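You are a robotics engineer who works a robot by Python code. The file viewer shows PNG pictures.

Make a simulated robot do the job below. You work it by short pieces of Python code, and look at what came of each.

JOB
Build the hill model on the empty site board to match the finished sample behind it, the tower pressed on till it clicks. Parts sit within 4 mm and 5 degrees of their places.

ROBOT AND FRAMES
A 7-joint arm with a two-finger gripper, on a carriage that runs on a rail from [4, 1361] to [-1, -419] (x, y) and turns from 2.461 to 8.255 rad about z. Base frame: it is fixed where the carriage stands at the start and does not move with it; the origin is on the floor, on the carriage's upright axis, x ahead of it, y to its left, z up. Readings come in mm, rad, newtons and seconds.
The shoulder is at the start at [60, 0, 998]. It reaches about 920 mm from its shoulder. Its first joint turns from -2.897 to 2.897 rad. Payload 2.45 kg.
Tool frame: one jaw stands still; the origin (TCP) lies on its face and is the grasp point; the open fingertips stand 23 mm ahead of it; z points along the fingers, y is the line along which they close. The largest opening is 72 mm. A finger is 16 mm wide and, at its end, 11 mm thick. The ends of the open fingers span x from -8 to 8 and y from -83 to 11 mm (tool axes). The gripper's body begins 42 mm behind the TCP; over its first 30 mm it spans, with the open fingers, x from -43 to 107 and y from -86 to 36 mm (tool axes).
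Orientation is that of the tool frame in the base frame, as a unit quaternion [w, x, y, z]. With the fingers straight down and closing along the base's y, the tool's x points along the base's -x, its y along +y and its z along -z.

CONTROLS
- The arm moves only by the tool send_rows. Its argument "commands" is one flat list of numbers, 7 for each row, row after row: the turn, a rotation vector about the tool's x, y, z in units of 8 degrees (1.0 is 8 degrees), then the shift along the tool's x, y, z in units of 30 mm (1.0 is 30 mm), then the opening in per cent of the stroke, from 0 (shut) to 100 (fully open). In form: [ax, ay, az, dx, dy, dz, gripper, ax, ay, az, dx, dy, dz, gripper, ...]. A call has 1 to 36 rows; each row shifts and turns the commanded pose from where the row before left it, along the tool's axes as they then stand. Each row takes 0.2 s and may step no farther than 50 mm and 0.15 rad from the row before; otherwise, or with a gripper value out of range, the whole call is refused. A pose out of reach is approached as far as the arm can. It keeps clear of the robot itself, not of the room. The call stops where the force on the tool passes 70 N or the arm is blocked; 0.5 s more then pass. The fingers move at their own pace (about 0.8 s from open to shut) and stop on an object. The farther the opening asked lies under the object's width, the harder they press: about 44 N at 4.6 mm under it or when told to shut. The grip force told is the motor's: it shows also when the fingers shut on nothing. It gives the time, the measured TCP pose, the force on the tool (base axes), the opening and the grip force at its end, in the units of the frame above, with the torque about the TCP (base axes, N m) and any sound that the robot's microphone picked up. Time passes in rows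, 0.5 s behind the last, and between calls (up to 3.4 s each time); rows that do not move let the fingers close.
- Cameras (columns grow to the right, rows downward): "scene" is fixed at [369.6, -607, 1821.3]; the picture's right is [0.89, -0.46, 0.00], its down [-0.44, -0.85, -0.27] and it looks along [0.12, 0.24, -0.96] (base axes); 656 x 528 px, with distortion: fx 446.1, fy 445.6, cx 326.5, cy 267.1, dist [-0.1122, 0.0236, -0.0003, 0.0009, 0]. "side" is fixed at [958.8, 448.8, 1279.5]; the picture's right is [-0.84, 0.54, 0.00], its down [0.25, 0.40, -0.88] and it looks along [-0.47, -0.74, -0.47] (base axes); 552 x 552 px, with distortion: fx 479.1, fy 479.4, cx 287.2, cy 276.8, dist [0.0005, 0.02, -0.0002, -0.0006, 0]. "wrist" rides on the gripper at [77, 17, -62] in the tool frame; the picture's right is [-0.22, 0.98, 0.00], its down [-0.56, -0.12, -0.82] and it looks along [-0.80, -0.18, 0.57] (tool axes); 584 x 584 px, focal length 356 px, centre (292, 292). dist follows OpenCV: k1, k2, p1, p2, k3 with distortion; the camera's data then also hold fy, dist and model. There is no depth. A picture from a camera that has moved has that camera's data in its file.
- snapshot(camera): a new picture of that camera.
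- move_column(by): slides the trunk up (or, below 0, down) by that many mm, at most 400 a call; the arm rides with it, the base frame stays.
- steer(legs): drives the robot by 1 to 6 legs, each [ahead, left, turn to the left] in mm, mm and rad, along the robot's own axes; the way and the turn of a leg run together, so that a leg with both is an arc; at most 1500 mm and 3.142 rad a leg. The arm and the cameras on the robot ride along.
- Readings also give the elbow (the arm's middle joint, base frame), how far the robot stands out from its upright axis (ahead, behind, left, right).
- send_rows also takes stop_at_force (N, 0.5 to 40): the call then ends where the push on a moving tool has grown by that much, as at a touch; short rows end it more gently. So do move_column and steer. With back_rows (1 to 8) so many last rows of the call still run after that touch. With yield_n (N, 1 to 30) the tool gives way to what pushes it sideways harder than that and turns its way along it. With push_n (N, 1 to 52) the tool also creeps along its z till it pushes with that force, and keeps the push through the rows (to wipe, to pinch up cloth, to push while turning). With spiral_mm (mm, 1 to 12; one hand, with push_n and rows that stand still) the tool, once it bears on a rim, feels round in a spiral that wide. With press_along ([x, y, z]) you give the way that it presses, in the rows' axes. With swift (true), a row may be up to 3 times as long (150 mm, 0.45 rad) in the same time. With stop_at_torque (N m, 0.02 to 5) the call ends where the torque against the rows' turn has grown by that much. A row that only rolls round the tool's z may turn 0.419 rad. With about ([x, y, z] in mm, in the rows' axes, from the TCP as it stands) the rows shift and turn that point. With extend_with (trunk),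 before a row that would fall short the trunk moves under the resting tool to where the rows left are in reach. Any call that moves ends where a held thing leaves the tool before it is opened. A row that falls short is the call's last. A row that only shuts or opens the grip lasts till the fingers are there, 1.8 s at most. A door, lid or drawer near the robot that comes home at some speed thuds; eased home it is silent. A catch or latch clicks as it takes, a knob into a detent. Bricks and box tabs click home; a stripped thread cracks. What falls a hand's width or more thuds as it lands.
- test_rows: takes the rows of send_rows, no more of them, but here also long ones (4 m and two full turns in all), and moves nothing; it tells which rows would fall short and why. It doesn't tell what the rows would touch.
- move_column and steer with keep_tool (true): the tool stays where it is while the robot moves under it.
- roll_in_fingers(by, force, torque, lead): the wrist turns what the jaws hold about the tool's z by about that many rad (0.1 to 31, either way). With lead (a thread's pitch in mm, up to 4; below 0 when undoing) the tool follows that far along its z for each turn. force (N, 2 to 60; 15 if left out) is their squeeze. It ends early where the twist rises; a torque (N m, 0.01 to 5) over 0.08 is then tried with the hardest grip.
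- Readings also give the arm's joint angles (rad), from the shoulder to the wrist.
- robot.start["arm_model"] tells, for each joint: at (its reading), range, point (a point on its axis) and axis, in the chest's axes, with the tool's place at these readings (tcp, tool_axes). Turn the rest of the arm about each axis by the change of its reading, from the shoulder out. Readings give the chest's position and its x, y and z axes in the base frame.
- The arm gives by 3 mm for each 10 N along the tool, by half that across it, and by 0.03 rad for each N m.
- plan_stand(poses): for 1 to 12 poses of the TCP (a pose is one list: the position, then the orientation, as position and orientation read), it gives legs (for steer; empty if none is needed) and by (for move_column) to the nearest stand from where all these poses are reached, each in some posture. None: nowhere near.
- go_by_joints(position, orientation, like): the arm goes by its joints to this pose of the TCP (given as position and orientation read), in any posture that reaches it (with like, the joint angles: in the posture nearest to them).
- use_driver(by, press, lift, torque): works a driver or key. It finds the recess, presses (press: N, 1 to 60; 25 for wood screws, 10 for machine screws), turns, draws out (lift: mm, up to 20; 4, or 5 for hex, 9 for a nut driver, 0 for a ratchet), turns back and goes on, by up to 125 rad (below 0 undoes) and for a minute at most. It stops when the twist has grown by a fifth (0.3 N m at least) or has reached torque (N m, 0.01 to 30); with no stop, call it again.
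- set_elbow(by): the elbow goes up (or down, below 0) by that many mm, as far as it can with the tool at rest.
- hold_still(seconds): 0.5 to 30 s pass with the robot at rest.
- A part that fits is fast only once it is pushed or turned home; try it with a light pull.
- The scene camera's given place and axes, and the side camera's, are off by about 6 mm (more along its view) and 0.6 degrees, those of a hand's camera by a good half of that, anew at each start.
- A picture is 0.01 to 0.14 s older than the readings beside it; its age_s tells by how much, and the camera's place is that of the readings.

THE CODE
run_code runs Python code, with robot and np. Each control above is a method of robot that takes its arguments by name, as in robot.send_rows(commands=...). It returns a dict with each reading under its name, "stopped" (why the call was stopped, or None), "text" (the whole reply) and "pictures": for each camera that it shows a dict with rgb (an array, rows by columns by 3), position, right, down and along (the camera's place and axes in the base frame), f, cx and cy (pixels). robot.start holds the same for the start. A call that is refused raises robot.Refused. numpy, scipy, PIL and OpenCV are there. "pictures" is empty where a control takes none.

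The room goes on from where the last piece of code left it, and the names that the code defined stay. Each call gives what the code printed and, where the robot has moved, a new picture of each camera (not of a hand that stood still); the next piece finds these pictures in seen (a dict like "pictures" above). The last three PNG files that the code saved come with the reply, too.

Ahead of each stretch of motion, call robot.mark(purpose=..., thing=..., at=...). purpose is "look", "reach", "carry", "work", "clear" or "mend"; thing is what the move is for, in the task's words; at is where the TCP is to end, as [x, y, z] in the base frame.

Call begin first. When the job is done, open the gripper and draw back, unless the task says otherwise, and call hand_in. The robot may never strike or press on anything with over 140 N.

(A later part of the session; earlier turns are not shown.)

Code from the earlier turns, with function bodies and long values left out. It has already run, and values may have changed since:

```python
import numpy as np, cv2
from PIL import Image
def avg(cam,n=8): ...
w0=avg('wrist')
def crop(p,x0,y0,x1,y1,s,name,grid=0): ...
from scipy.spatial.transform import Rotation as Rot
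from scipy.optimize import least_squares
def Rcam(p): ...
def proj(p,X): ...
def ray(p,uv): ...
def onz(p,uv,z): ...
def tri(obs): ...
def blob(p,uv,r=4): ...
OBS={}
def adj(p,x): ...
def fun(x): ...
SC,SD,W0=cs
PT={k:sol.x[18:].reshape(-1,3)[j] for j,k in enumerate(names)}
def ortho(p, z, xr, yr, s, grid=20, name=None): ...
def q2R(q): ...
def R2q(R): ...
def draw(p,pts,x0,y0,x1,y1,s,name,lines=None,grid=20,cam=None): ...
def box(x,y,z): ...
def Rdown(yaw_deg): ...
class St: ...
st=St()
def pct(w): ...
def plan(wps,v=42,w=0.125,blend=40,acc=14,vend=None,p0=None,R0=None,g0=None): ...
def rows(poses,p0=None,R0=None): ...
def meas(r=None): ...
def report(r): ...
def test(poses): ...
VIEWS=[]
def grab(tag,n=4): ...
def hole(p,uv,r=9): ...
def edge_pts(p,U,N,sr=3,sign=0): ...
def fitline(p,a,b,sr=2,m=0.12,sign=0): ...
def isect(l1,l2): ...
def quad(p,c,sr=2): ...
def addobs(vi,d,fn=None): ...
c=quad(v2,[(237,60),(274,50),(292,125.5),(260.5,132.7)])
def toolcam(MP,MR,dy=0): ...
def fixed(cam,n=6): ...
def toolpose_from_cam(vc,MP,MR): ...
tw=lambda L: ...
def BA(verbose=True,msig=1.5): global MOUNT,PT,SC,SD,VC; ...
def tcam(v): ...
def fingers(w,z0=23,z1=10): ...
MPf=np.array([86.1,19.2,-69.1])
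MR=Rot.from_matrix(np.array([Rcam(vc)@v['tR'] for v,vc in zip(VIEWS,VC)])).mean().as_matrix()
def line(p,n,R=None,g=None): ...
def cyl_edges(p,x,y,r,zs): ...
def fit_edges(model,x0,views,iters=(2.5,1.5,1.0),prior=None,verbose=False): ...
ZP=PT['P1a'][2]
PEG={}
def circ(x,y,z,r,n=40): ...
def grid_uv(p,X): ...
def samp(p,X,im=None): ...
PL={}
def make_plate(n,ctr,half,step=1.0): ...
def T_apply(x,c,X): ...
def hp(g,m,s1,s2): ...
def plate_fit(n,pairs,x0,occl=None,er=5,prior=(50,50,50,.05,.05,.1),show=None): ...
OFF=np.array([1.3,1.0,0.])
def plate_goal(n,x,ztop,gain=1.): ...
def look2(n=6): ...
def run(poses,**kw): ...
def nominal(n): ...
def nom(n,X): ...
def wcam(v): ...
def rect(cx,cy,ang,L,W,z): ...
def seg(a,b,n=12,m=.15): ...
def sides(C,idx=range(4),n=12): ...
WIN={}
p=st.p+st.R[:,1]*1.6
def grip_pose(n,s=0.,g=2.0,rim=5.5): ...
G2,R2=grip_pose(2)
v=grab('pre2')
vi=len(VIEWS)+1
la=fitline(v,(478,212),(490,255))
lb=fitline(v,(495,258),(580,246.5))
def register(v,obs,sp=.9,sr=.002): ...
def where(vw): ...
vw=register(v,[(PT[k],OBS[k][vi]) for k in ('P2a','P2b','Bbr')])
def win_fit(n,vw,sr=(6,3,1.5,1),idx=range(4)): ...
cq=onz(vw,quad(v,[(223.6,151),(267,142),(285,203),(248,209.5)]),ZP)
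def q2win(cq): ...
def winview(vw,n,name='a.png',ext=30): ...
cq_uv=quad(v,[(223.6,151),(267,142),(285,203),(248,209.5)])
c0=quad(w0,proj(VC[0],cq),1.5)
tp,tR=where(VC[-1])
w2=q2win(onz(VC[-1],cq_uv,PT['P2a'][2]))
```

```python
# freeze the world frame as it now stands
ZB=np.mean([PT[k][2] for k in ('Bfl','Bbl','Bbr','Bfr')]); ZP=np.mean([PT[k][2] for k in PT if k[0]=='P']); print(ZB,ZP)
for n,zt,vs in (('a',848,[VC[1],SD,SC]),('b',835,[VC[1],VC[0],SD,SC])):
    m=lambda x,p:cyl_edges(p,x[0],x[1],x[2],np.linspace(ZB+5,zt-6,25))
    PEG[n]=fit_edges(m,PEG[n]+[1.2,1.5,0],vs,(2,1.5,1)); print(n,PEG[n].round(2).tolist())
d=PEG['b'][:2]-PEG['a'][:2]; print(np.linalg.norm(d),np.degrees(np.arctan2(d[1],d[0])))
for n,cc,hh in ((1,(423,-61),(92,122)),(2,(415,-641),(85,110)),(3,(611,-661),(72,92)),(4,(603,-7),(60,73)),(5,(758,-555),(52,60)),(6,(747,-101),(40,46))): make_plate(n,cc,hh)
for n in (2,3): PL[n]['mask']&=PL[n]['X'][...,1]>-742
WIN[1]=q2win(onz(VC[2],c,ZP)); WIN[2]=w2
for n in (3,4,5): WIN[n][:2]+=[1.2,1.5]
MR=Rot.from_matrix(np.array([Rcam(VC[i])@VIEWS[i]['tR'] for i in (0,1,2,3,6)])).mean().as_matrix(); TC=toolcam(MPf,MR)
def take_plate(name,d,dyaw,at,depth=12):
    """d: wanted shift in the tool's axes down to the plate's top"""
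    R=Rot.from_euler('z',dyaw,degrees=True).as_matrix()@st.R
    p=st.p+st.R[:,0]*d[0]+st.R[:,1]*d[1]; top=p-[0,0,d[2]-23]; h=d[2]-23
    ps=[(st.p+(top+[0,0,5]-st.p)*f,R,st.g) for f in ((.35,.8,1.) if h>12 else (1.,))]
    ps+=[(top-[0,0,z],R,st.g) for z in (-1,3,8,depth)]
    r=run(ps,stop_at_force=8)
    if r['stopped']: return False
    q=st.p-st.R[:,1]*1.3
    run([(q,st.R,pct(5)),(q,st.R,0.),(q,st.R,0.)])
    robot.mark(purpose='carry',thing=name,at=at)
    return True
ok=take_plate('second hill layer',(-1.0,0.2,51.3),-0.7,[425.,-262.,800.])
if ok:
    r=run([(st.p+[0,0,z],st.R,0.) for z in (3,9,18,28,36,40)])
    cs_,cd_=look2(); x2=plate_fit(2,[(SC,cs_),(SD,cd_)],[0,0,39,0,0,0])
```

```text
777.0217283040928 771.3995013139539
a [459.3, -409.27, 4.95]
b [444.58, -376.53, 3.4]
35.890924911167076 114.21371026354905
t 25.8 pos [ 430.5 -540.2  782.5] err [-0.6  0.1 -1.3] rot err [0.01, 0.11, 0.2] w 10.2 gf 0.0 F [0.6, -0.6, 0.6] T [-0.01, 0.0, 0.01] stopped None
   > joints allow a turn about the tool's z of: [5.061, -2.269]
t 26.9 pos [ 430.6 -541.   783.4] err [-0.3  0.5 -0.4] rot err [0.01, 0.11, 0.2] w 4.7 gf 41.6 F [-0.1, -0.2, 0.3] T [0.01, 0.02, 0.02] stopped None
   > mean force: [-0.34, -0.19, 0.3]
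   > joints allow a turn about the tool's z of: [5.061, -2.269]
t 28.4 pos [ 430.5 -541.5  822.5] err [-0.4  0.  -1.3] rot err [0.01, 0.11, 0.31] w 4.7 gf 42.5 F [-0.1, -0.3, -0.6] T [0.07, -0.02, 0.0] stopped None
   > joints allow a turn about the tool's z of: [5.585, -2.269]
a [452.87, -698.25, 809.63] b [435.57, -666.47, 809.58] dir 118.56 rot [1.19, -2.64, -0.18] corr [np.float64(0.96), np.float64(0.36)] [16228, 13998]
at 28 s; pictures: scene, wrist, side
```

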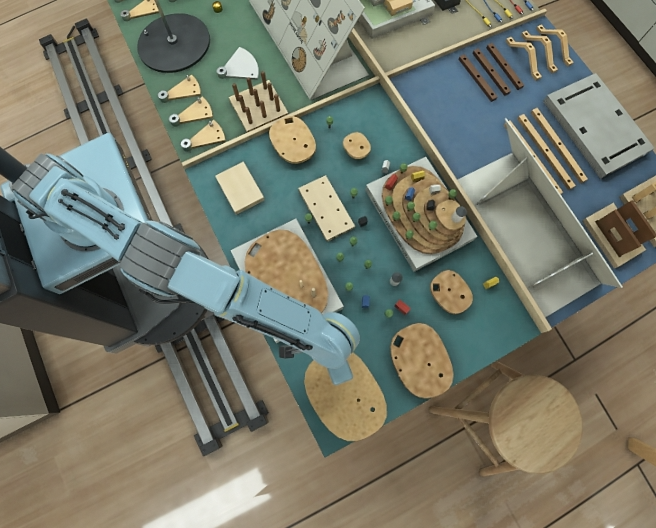

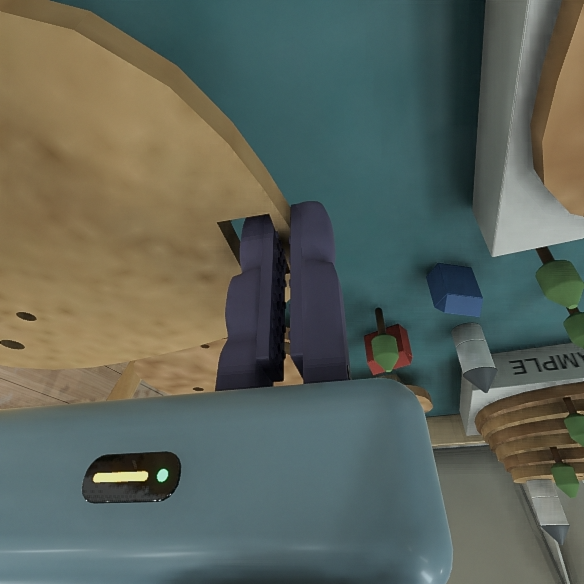

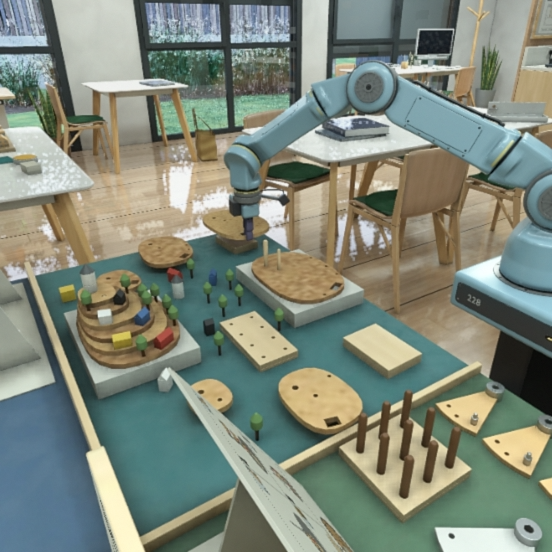

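```python
PEGA=np.array([459.35,-409.4]); PEGB=np.array([444.4,-376.4]); PDIR=114.35
def inhand(n,vref,v,dz,er=4):
    """plate pose in the tool frame from the wrist camera: returns (R,t) with X_tool = R X_ref + t"""
    cur=dict(v)
    for k in ('position','right','down','along'): cur[k]=vref[k]
    tp,tR=toolpose_from_cam(vref,MPf,MR)
    x=plate_fit(n,[(vref,cur)],dz,er=er)
    Rp=Rot.from_rotvec(x[3:]).as_matrix(); a=PL[n]['a']
    R=tR.T@Rp; t=tR.T@(a+x[:3]-Rp@a-tp)
    print('in tool: a',R@a+t,'b',R@PL[n]['b']+t,'normal',np.degrees(R@[0,0,-1])[:2].round(2).tolist())
    if n in WIN: print('  window',R@np.r_[WIN[n][:2],ZP]+t)
    return R,t,x,cur
vh=grab('hold2')
Rh,th,xh,cur=inhand(2,VC[6],vh,[0,1,40.3,0,0,0])
pts=[T_apply(xh,PL[2]['a'],PL[2][k]) for k in 'ab']
draw(cur,pts,0,150,330,400,4,'a.png',[T_apply(xh,PL[2]['a'],np.vstack([rect(*WIN[2],ZP)]*2))]+[T_apply(xh,PL[2]['a'],circ(*PL[2][k],r)) for k,r in (('a',5.2),('b',3.7))])
```

```text
a [453.96, -696.65, 810.11] b [436.44, -665.0, 810.19] dir 118.97 rot [-0.02, -0.01, 0.23] corr [np.float64(0.85)] [9846]
in tool: a [ -39.3 -153.3   12. ] b [ -18.  -124.1   11.9] normal [-0.14, 0.11]
  window [  1.  -12.8  11.8]
at 28 s; pictures: a.png
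```

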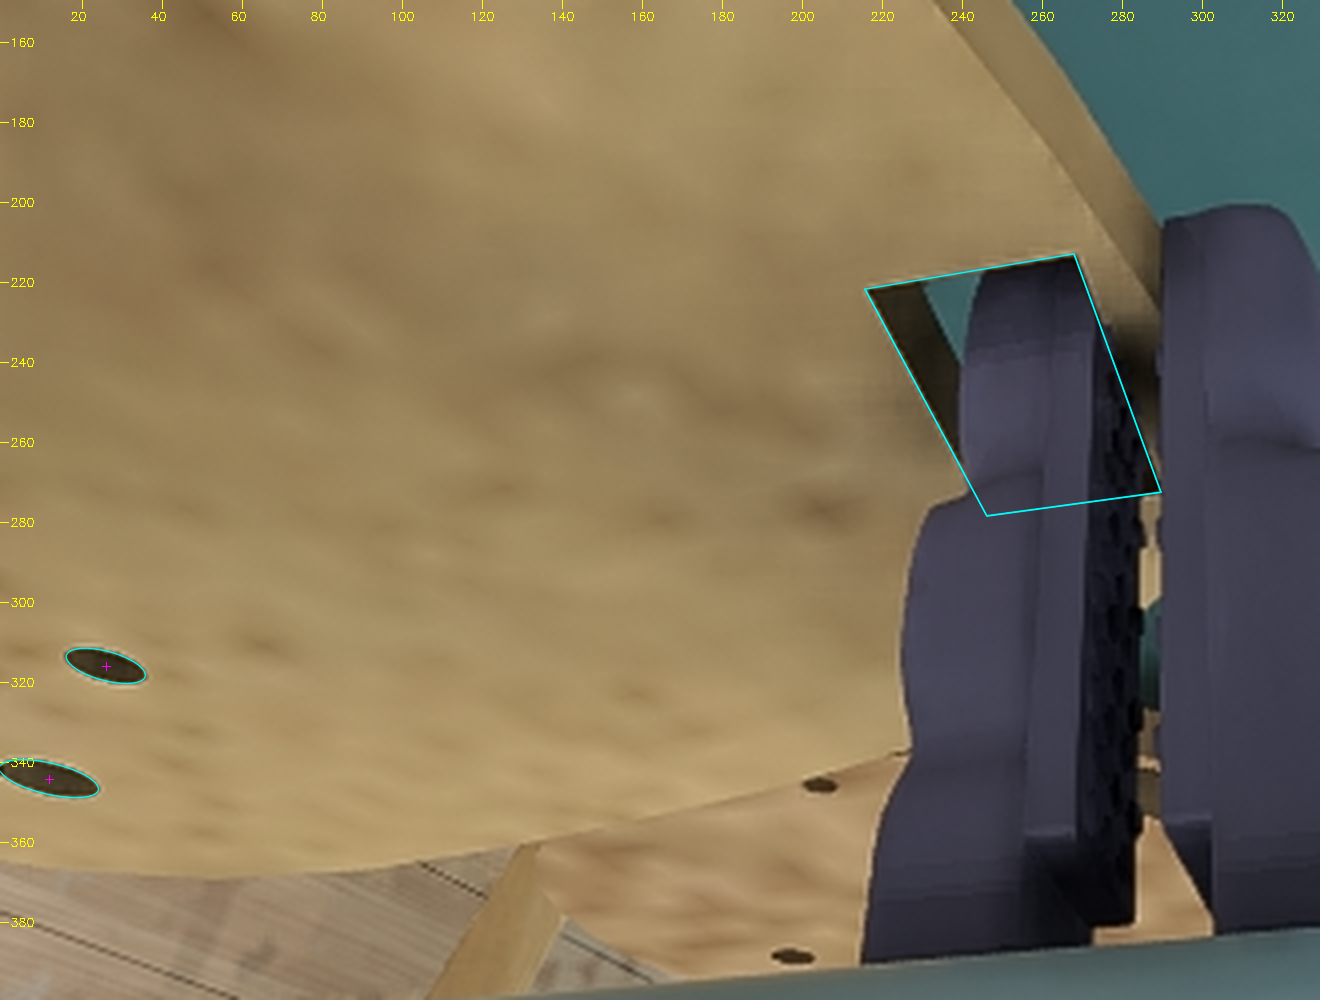

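```python
OFF=np.array([2.6,2.0,-0.5])
def goal_inhand(n,Rh,th,ztop):
    xg=nominal(n); xg[2]+=ztop-(ZB+10*n); Rw=Rot.from_rotvec(xg[3:]).as_matrix(); a=PL[n]['a']
    R=Rw@Rh.T; p=np.r_[PEGA,ztop]-R@(Rh@a+th); return p-OFF,R,xg
pg,Rg,xg=goal_inhand(2,Rh,th,ZB+74+5+10); print(pg)
ps=plan([(np.r_[st.p[:2]+[0,25],890],None,0.),(pg+[0,-50,12],Rg,0.),(pg,Rg,0.)],v=34,acc=9,blend=40)
r=run(ps+[ps[-1]])
cs_,cd_=look2()
x2=plate_fit(2,[(SC,cs_),(SD,cd_)],xg,prior=(50,50,2,.002,.002,.1))
for k in 'ab':
    X=T_apply(x2,PL[2]['a'],PL[2][k]); print(k,proj(cd_,X)[0],blob(cd_,proj(cd_,X)[0],4 if k=='a' else 3),proj(cs_,X)[0],blob(cs_,proj(cs_,X)[0],4 if k=='a' else 3))
L=[T_apply(x2,PL[2]['a'],circ(*PL[2][k],r)) for k,r in (('a',5.2),('b',3.7))]
draw(cs_,[],240,215,350,325,8,'a.png',L,10); draw(cd_,[],235,190,345,290,9,'b.png',L,10)
```

```text
[ 449.3 -253.3  878.3]
t 31.6 pos [ 448.  -252.3  877.4] err [-1.3  1.  -0.9] rot err [0.19, -0.17, 0.17] w 4.7 gf 42.7 F [0.3, 0.3, -0.2] T [0.04, -0.03, -0.01] stopped None
   > joints allow a turn about the tool's z of: [5.76, -3.142]
a [459.06, -409.95, 864.03] b [444.22, -376.95, 864.04] dir 114.21 rot [0.4, -1.04, -4.53] corr [np.float64(0.95), np.float64(0.63)] [17778, 13360]
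a [264.8 234.5] [264.6 234.4] [312.8 287.9] [312.9 288. ]
b [278.2 237.9] [278.1 237.6] [299.9 277.9] [300.  277.9]
at 32 s; pictures: scene, wrist, side, a.png, b.png
```

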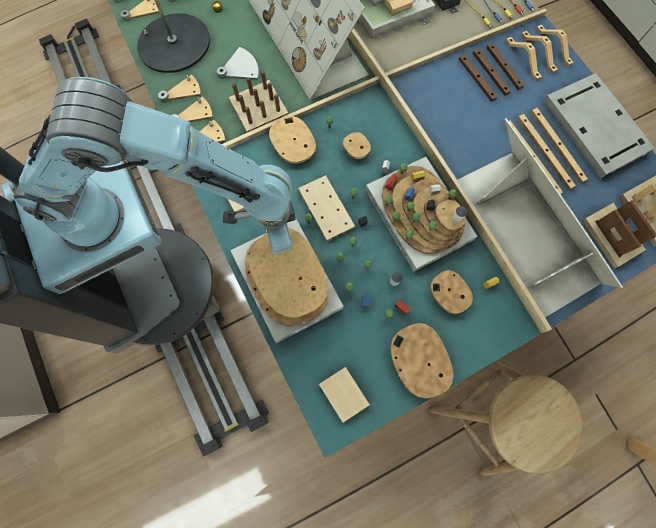

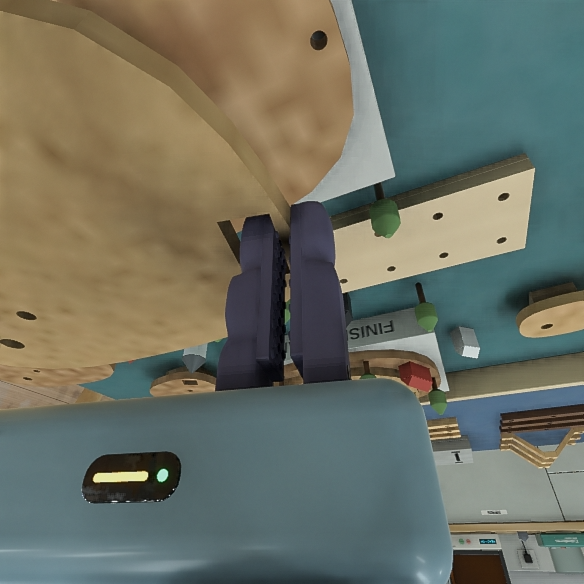

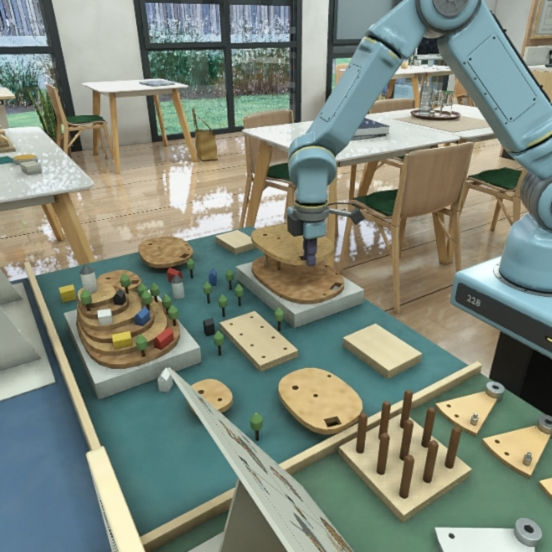

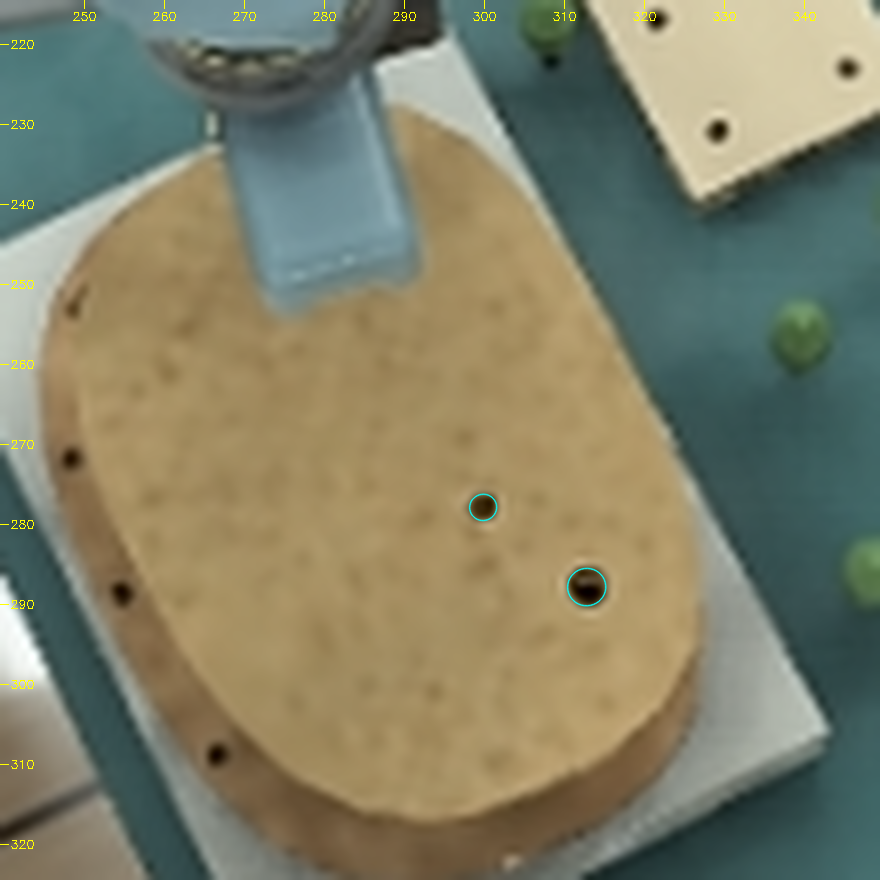

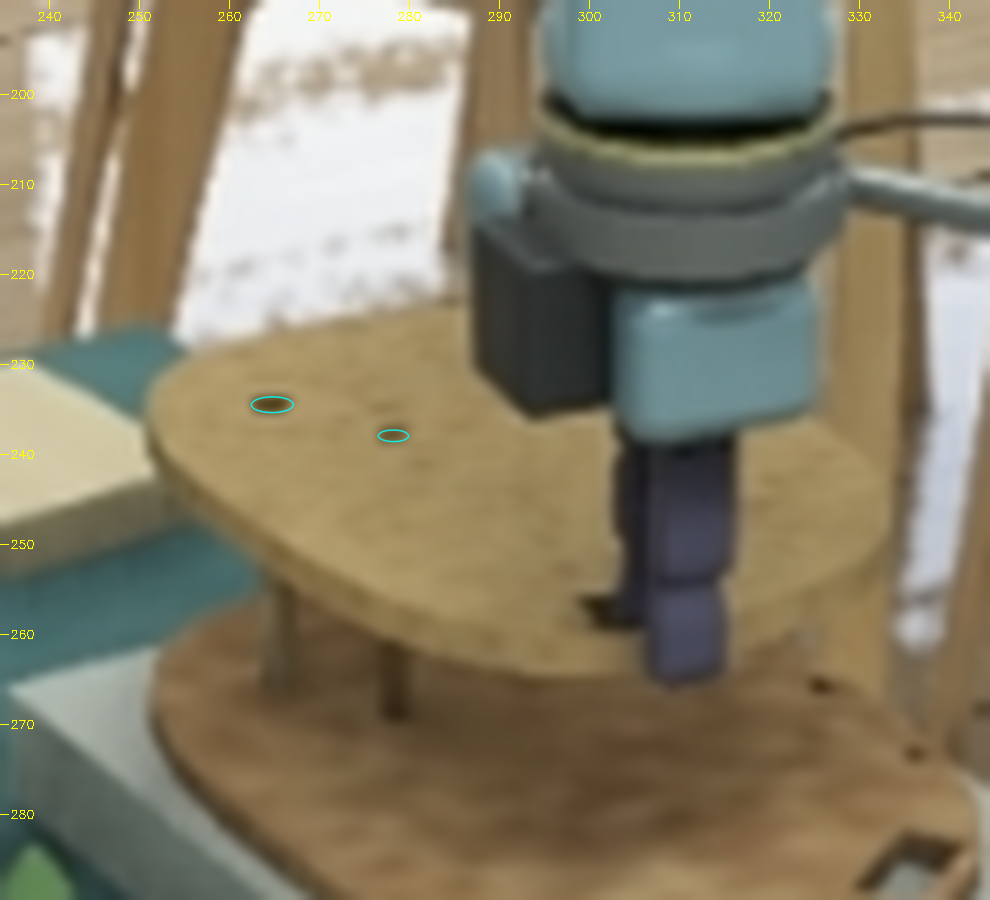

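```python
PEGA=np.array([459.2,-409.6])
def hole_z(n,ztop,xy=None):
    """height of hole a seen from the side, given that it is over the peg"""
    cd=fixed('side',3); X=np.r_[PEGA,ztop]; uv=blob(cd,proj(cd,X)[0],4)
    zs=np.arange(ztop-12,ztop+12,.05); e=np.linalg.norm(proj(cd,np.c_[np.tile(PEGA,(len(zs),1)),zs])-uv,axis=1); return zs[e.argmin()],e.min()
def thread(n,a_now,dyaw=0.,gap=1.6):
    """a_now: measured hole a (top face)"""
    dR=Rot.from_euler('z',dyaw,degrees=True).as_matrix(); R=dR@st.R
    zt=ZB+74+10; p=np.r_[PEGA,zt+1.2]+dR@(st.p+OFF-a_now)-OFF; z0=p[2]-(zt+1.2)
    ps=[(p,R,0.)]+[(p-[0,0,1.8*i],R,0.) for i in range(1,5)]
    r=run(ps,stop_at_force=3)
    exp=st.p[2]-z0; z,e=hole_z(n,exp); print('hole a top expected %.1f seen %.1f (%.2f px)'%(exp,z,e))
    return z0,(z<zt-2 and abs(z-exp)<1.6)
def slide(n,z0,gap=1.8,f=4):
    d=st.p[2]-(ZB+10*n+gap+z0); k=max(3,int(np.ceil(d/4.5)))
    ps=[(st.p-[0,0,z],st.R,0.) for z in np.linspace(0,d,k+1)[1:]]
    return run(ps+[ps[-1]],stop_at_force=f)
z0,ok=thread(2,np.array([459.06,-409.95,864.4]),0.15)
if ok: 
    r=slide(2,z0)
cs_,cd_=look2()
xg=nominal(2); xg[2]+=st.p[2]-z0-(ZB+20)
x2=plate_fit(2,[(SC,cs_),(SD,cd_)],xg,prior=(50,50,2,.002,.002,.1))
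crop(cd_,225,215,375,330,8,'b.png',10)
```

```text
t 33.0 pos [ 447.4 -252.9  868.5] err [-1.6  0.1 -0.5] rot err [0.19, -0.17, 0.02] w 4.7 gf 42.2 F [0.3, 0.3, 0.5] T [0.06, 0.01, -0.02] stopped None
   > joints allow a turn about the tool's z of: [5.76, -3.142]
hole a top expected 855.0 seen 856.3 (0.03 px)
t 36.0 pos [ 448.3 -252.6  813.8] err [-0.7  0.4  1. ] rot err [0.08, -0.16, 0.02] w 4.7 gf 41.7 F [0.5, 2.8, -0.5] T [0.03, -0.03, 0.02] stopped None
   > joints allow a turn about the tool's z of: [5.76, -3.316]
a [458.95, -409.69, 801.63] b [444.17, -376.68, 801.41] dir 114.12 rot [-0.19, -0.68, -4.61] corr [np.float64(0.89), np.float64(0.45)] [17568, 12093]
at 36 s; pictures: scene, wrist, side, b.png
```

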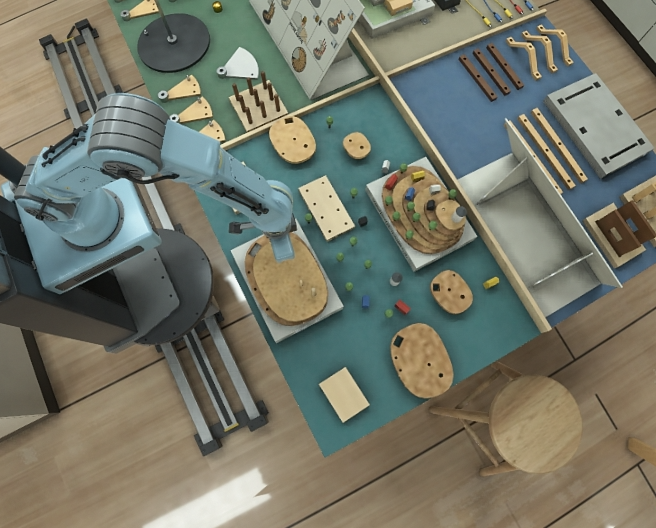

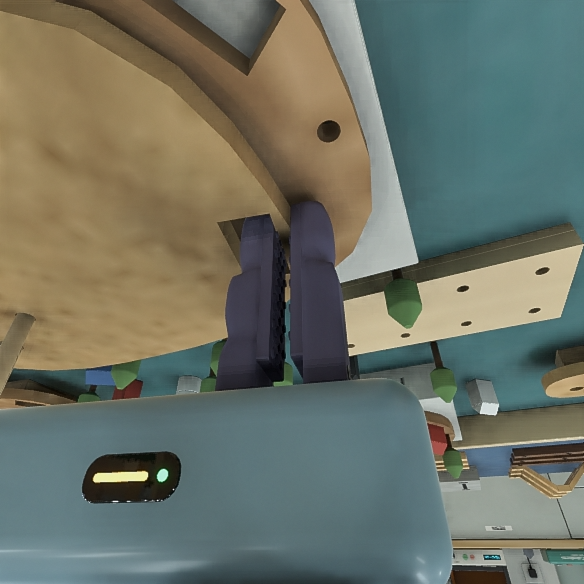

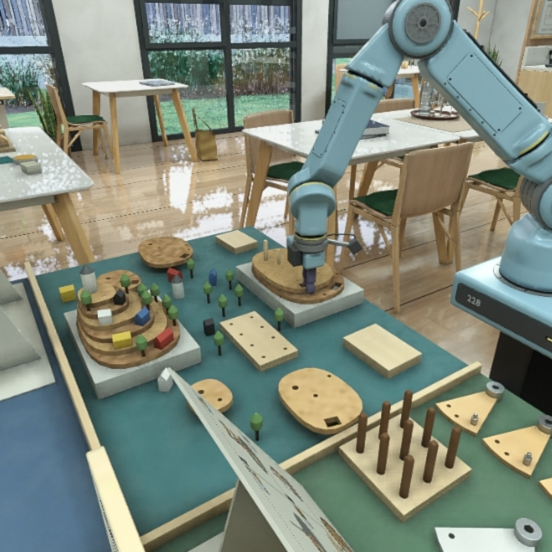

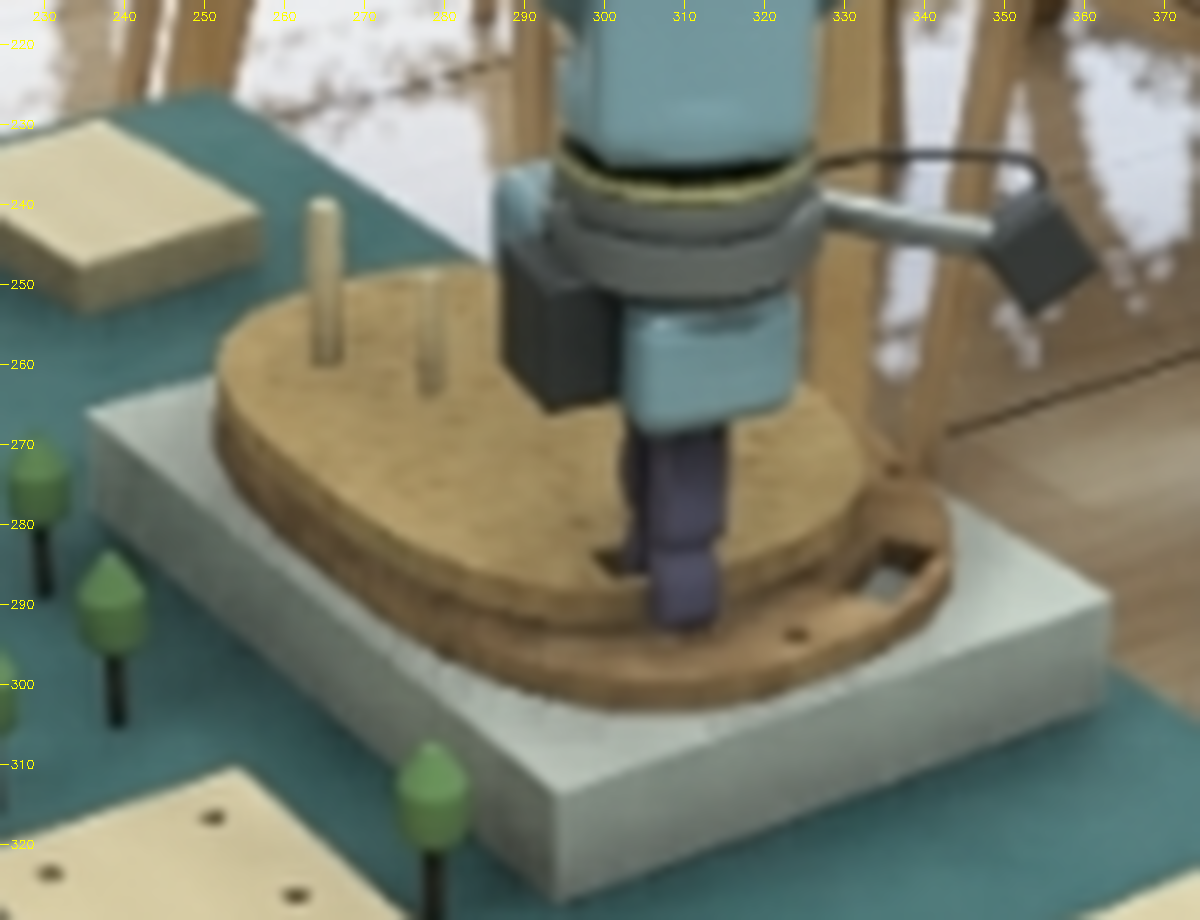

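```python
ZT=ZB-32.
def house_pts(x,z0=None):
    cx,cy,ang,L,W,Hw,Hr=x[:7]; z0=ZT if z0 is None else z0
    B=rect(cx,cy,ang,L,W,z0); U=B+[0,0,Hw]; R0=(B[0]+B[3])/2+[0,0,Hr]; R1=(B[1]+B[2])/2+[0,0,Hr]
    return np.vstack([B,U,R0,R1])
HF=[(0,3,2,1),(0,1,5,4),(2,3,7,6),(1,2,6,9,5),(3,0,4,8,7),(4,5,9,8),(6,7,8,9)]
def vis_edges(V,cpos,faces=HF,skip=(),sil=False):
    cen=V.mean(0); E={}
    for f in faces:
        n=np.cross(V[f[1]]-V[f[0]],V[f[2]]-V[f[1]]); n/=np.linalg.norm(n); n*=np.sign(n@(V[f[0]]-cen)); d=cpos-V[f[0]]
        cs=n@d/np.linalg.norm(d)
        for i in range(len(f)): E.setdefault(tuple(sorted((f[i],f[(i+1)%len(f)]))),[]).append(cs)
    return [e for e,c_ in E.items() if max(c_)>0 and e not in skip and (not sil or min(c_)<=0)]
def house_lines(x,p,z0=None):
    V=house_pts(x,z0); return [V[list(e)] for e in vis_edges(V,p['position'])]
def house_fit(x0,views,free,iters=(2,1.5,1,1),sil=False):
    x0=np.array(x0,float); E={id(p):vis_edges(house_pts(x0),p['position'],sil=sil) for p in views}
    def full(y): x=x0.copy(); x[free]=y; return x
    def m(y,p):
        V=house_pts(full(y)); return [seg(V[i],V[j],8,.2) for i,j in E[id(p)]]
    x=full(fit_edges(m,x0[free],views,iters,verbose=True)); print(x[:2].round(2).tolist(),round(np.degrees(x[2]),1),x[3:].round(2).tolist()); return x
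HO={'blue':[561.5,-476,np.radians(56),23,15,24,32],'red':[631,-530,np.radians(-70),33,15,24,32],'yellow':[854,-580,0,28,15,24,32],'white':[778,-191,np.radians(52),19,15,24,32],'black':[653,-298,np.radians(8),16,15,24,32]}
def show_houses(keys,views,name,s=9,h=24):
    rowsim=[]
    for p in views:
        r_=[]
        for k in keys:
            u,v=proj(p,np.r_[HO[k][:2],ZT+16])[0]; x0=int(np.clip(u-h,0,p['rgb'].shape[1]-2*h)); y0=int(np.clip(v-h,0,p['rgb'].shape[0]-2*h))
            q=dict(p); q['rgb']=(255*(np.clip(p['f32'],0,255)/255)**0.7).astype(np.uint8)
            draw(q,[],x0,y0,x0+2*h,y0+2*h,s,'t.png',house_lines(HO[k],p),0); r_.append(np.array(Image.open('t.png')))
        rowsim.append(np.hstack(r_))
    Image.fromarray(np.vstack(rowsim)).save(name)
import os
show_houses(list(HO),[SC,SD,VC[0],VC[1]],'a.png',7,20)
show_houses(['blue','red'],[VC[6]],'b.png',8,36); os.remove('t.png')
```

```text
at 36 s; pictures: a.png, b.png
```

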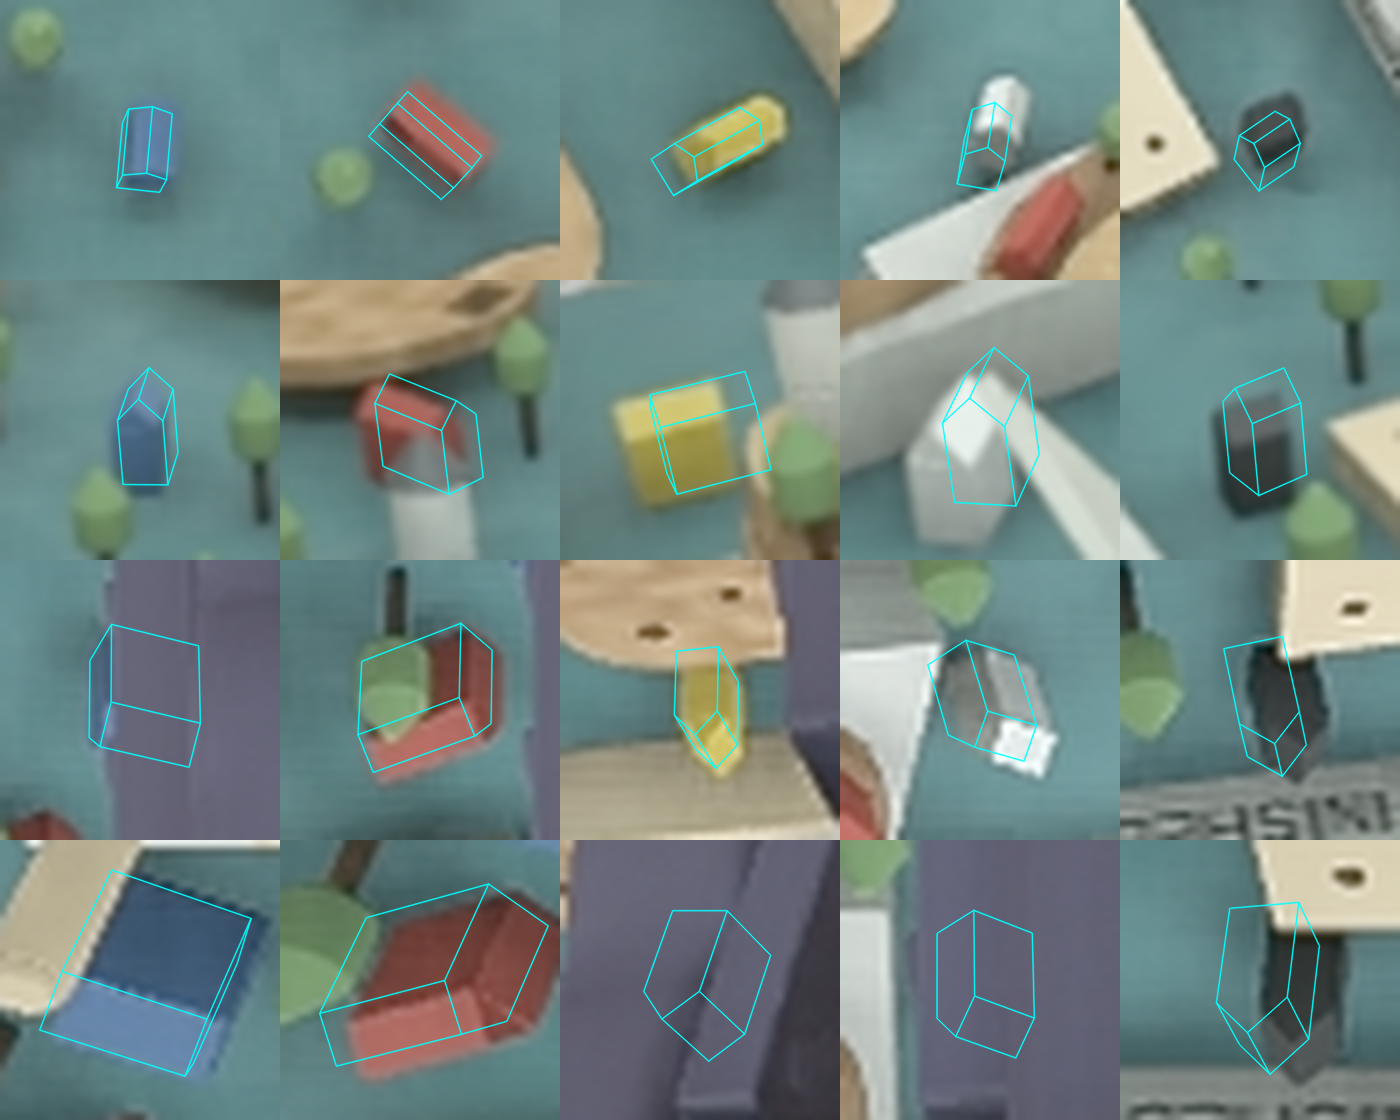

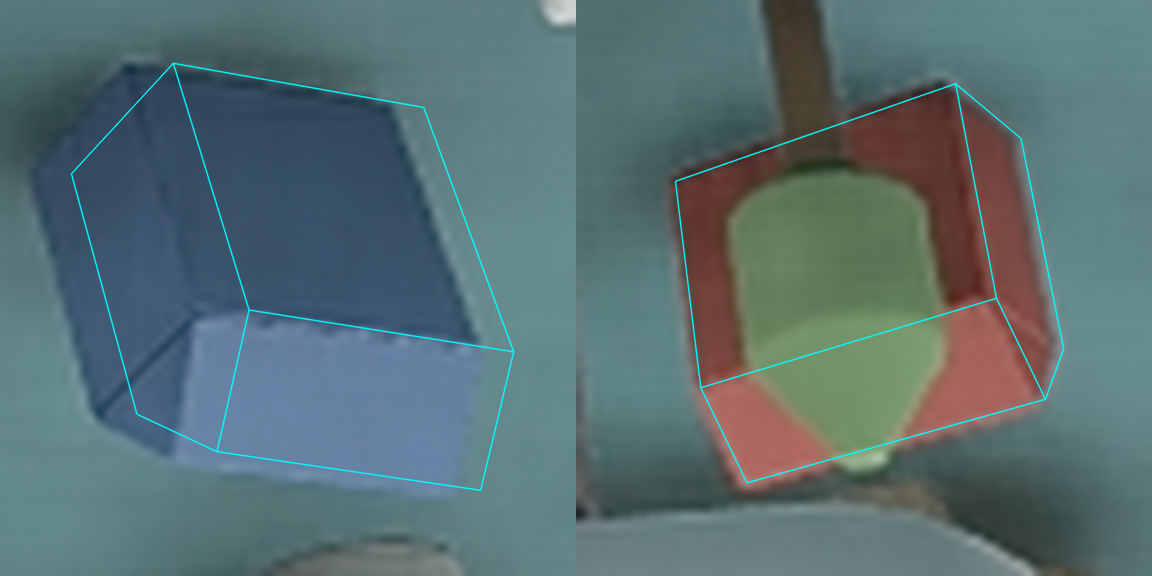

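```python
HO['blue'][:2]=[565,-478.5]; HO['red'][:2]=[636.5,-530]; HO['yellow'][:2]=[862,-581]; HO['white'][:2]=[785,-186]; HO['black'][:2]=[657,-295]
x0=np.r_[HO['blue'],ZT]; vs=[SC,SD,VC[1],VC[6]]
E={id(p):vis_edges(house_pts(x0),p['position']) for p in vs}
def m(y,p):
    V=house_pts(y,y[7]); return [seg(V[i],V[j],8,.2) for i,j in E[id(p)]]
x=fit_edges(m,x0,vs,(2.5,2,1.5,1,1),verbose=True); print(x.round(2).tolist(),np.degrees(x[2]))
HO['blue']=x[:7]; ZT=x[7]
for k,vs in (('red',[SC,VC[0],VC[1],VC[6]]),('yellow',[SC,SD,VC[0]]),('white',[SC,SD,VC[0]]),('black',[SC,SD,VC[0],VC[1]])):
    h=np.array(HO[k],float); h[4:7]=x[4:7]; HO[k]=house_fit(h,vs,[0,1,2,3])
show_houses(list(HO),[SC,SD,VC[0],VC[1]],'a.png',7,20)
show_houses(['blue','red'],[VC[6]],'b.png',8,36); os.remove('t.png')
```

```text
median res 0.53
[566.25, -477.81, 1.02, 24.61, 15.76, 24.55, 34.0, 740.82] 58.195069831284464
median res 0.51
[639.29, -530.99] -71.5 [33.94, 15.76, 24.55, 34.0]
median res 0.29
[863.96, -580.36] -3.0 [28.63, 15.76, 24.55, 34.0]
median res 0.3
[788.9, -184.64] 50.7 [19.25, 15.76, 24.55, 34.0]
median res 0.46
[659.92, -291.84] -7.9 [17.67, 15.76, 24.55, 34.0]
at 36 s; pictures: a.png, b.png
```

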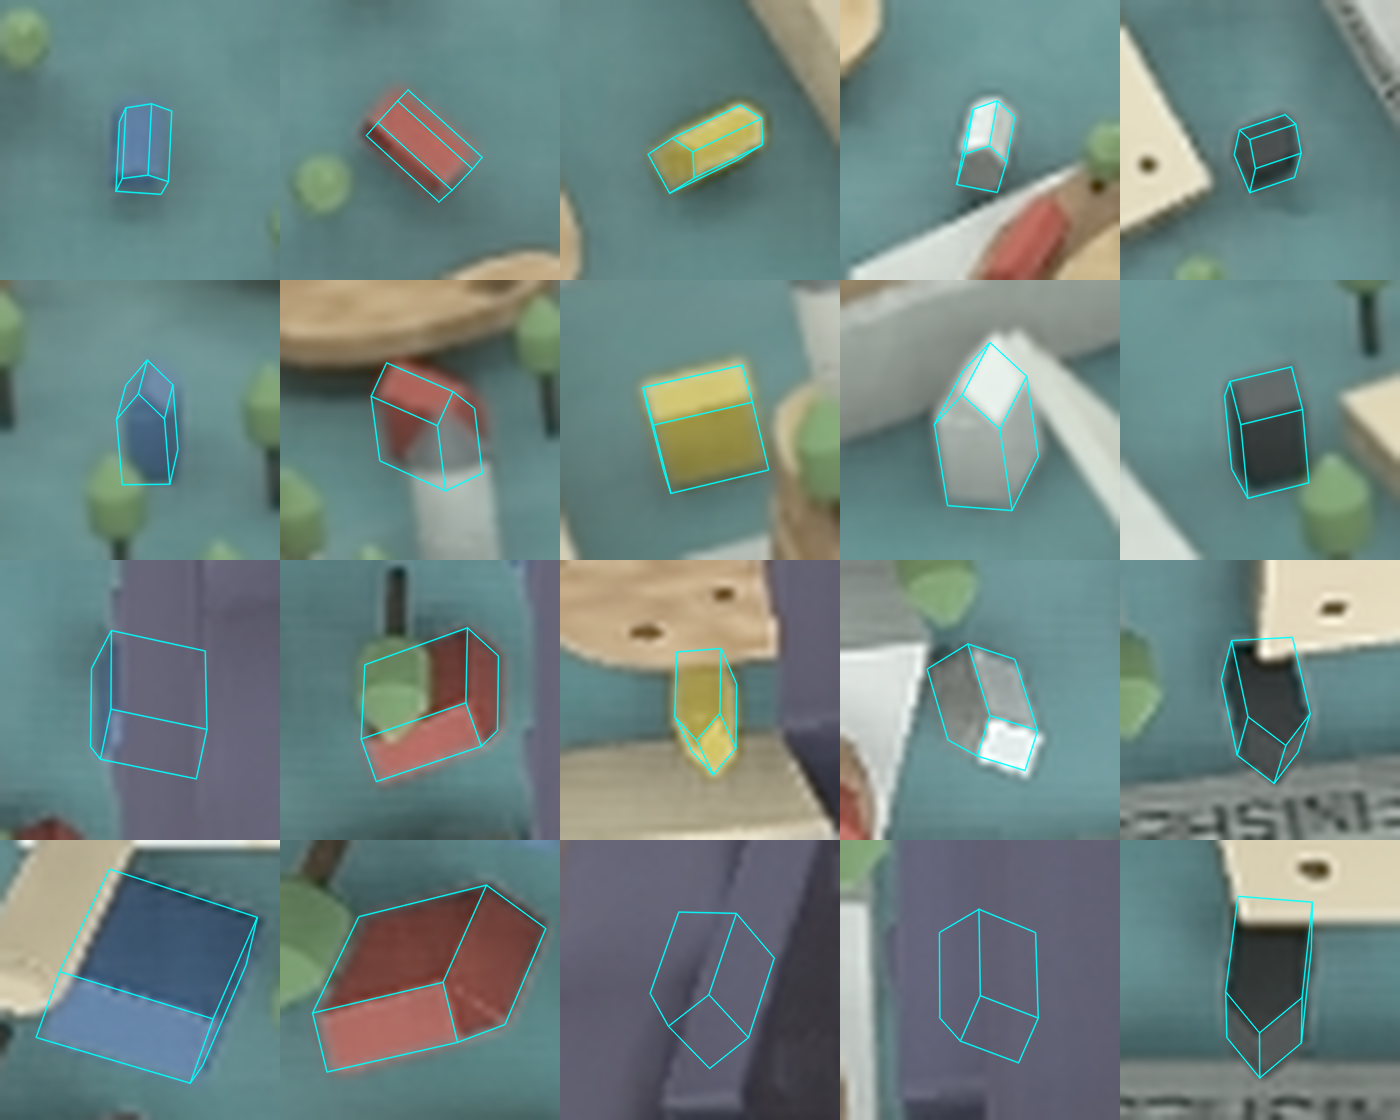

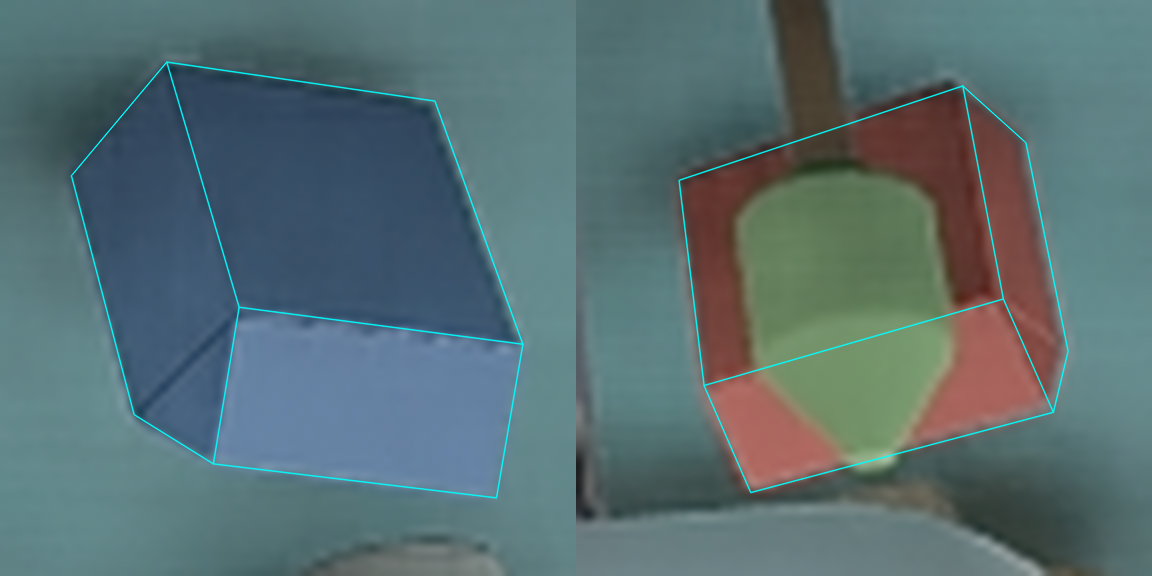

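```python
A,B,Cc=PT['Bfl'],PT['Bfr'],PT['Bbl']
for p,(a,b) in ((VC[1],(A+(B-A)*.02,A+(B-A)*.2)),(VC[0],(A+(B-A)*.02,A+(B-A)*.2)),(SD,(A,Cc))):
    print(fit_edges(lambda x,p:[seg(np.r_[a[:2],x[0]],np.r_[b[:2],x[0]],30)],[743.],[p],(3,2,1)))
x0=np.r_[563.5,-477.3,1.0,24.6,15.8,24.,33,743.]; vs=[SC,SD,VC[1],VC[6]]
E={id(p):vis_edges(house_pts(x0,743.),p['position']) for p in vs}
for vv in (vs,[VC[1],VC[6]],[SD,VC[6]],[SC,SD,VC[1]]):
    x=fit_edges(m,x0,vv,(2,1.5,1,1),verbose=True); print(x.round(2).tolist(),np.degrees(x[2]))
```

```text
[744.4]
[744.]
[741.1]
median res 0.48
[566.2, -477.74, 1.02, 24.75, 15.76, 24.59, 33.98, 740.9] 58.193625397925395
median res 0.2
[567.67, -477.79, 1.02, 24.4, 16.11, 24.87, 34.18, 739.81] 58.31548033768761
median res 0.2
[563.74, -478.33, 1.02, 24.16, 15.6, 24.35, 33.59, 742.56] 58.493768265048736
median res 0.25
[564.74, -475.57, 0.95, 23.76, 14.4, 25.17, 34.71, 741.53] 54.272625308094966
at 36 s; pictures: none, as the robot has not moved
```

```python
v7=grab('down2',6); print(len(VIEWS)+1)
pts=np.array([PT[k] for k in PT if k[0] in 'rBS' or k[:2] in ('P5','P6','P3')])
draw(VC[6],pts,340,220,584,460,5,'a.png',None,10)
draw(wcam(v7),pts,320,200,584,460,5,'b.png',None,10)
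draw(VC[6],pts,90,300,330,400,5,'c.png',None,10)
```

```text
10
at 36 s; pictures: a.png, b.png, c.png
```

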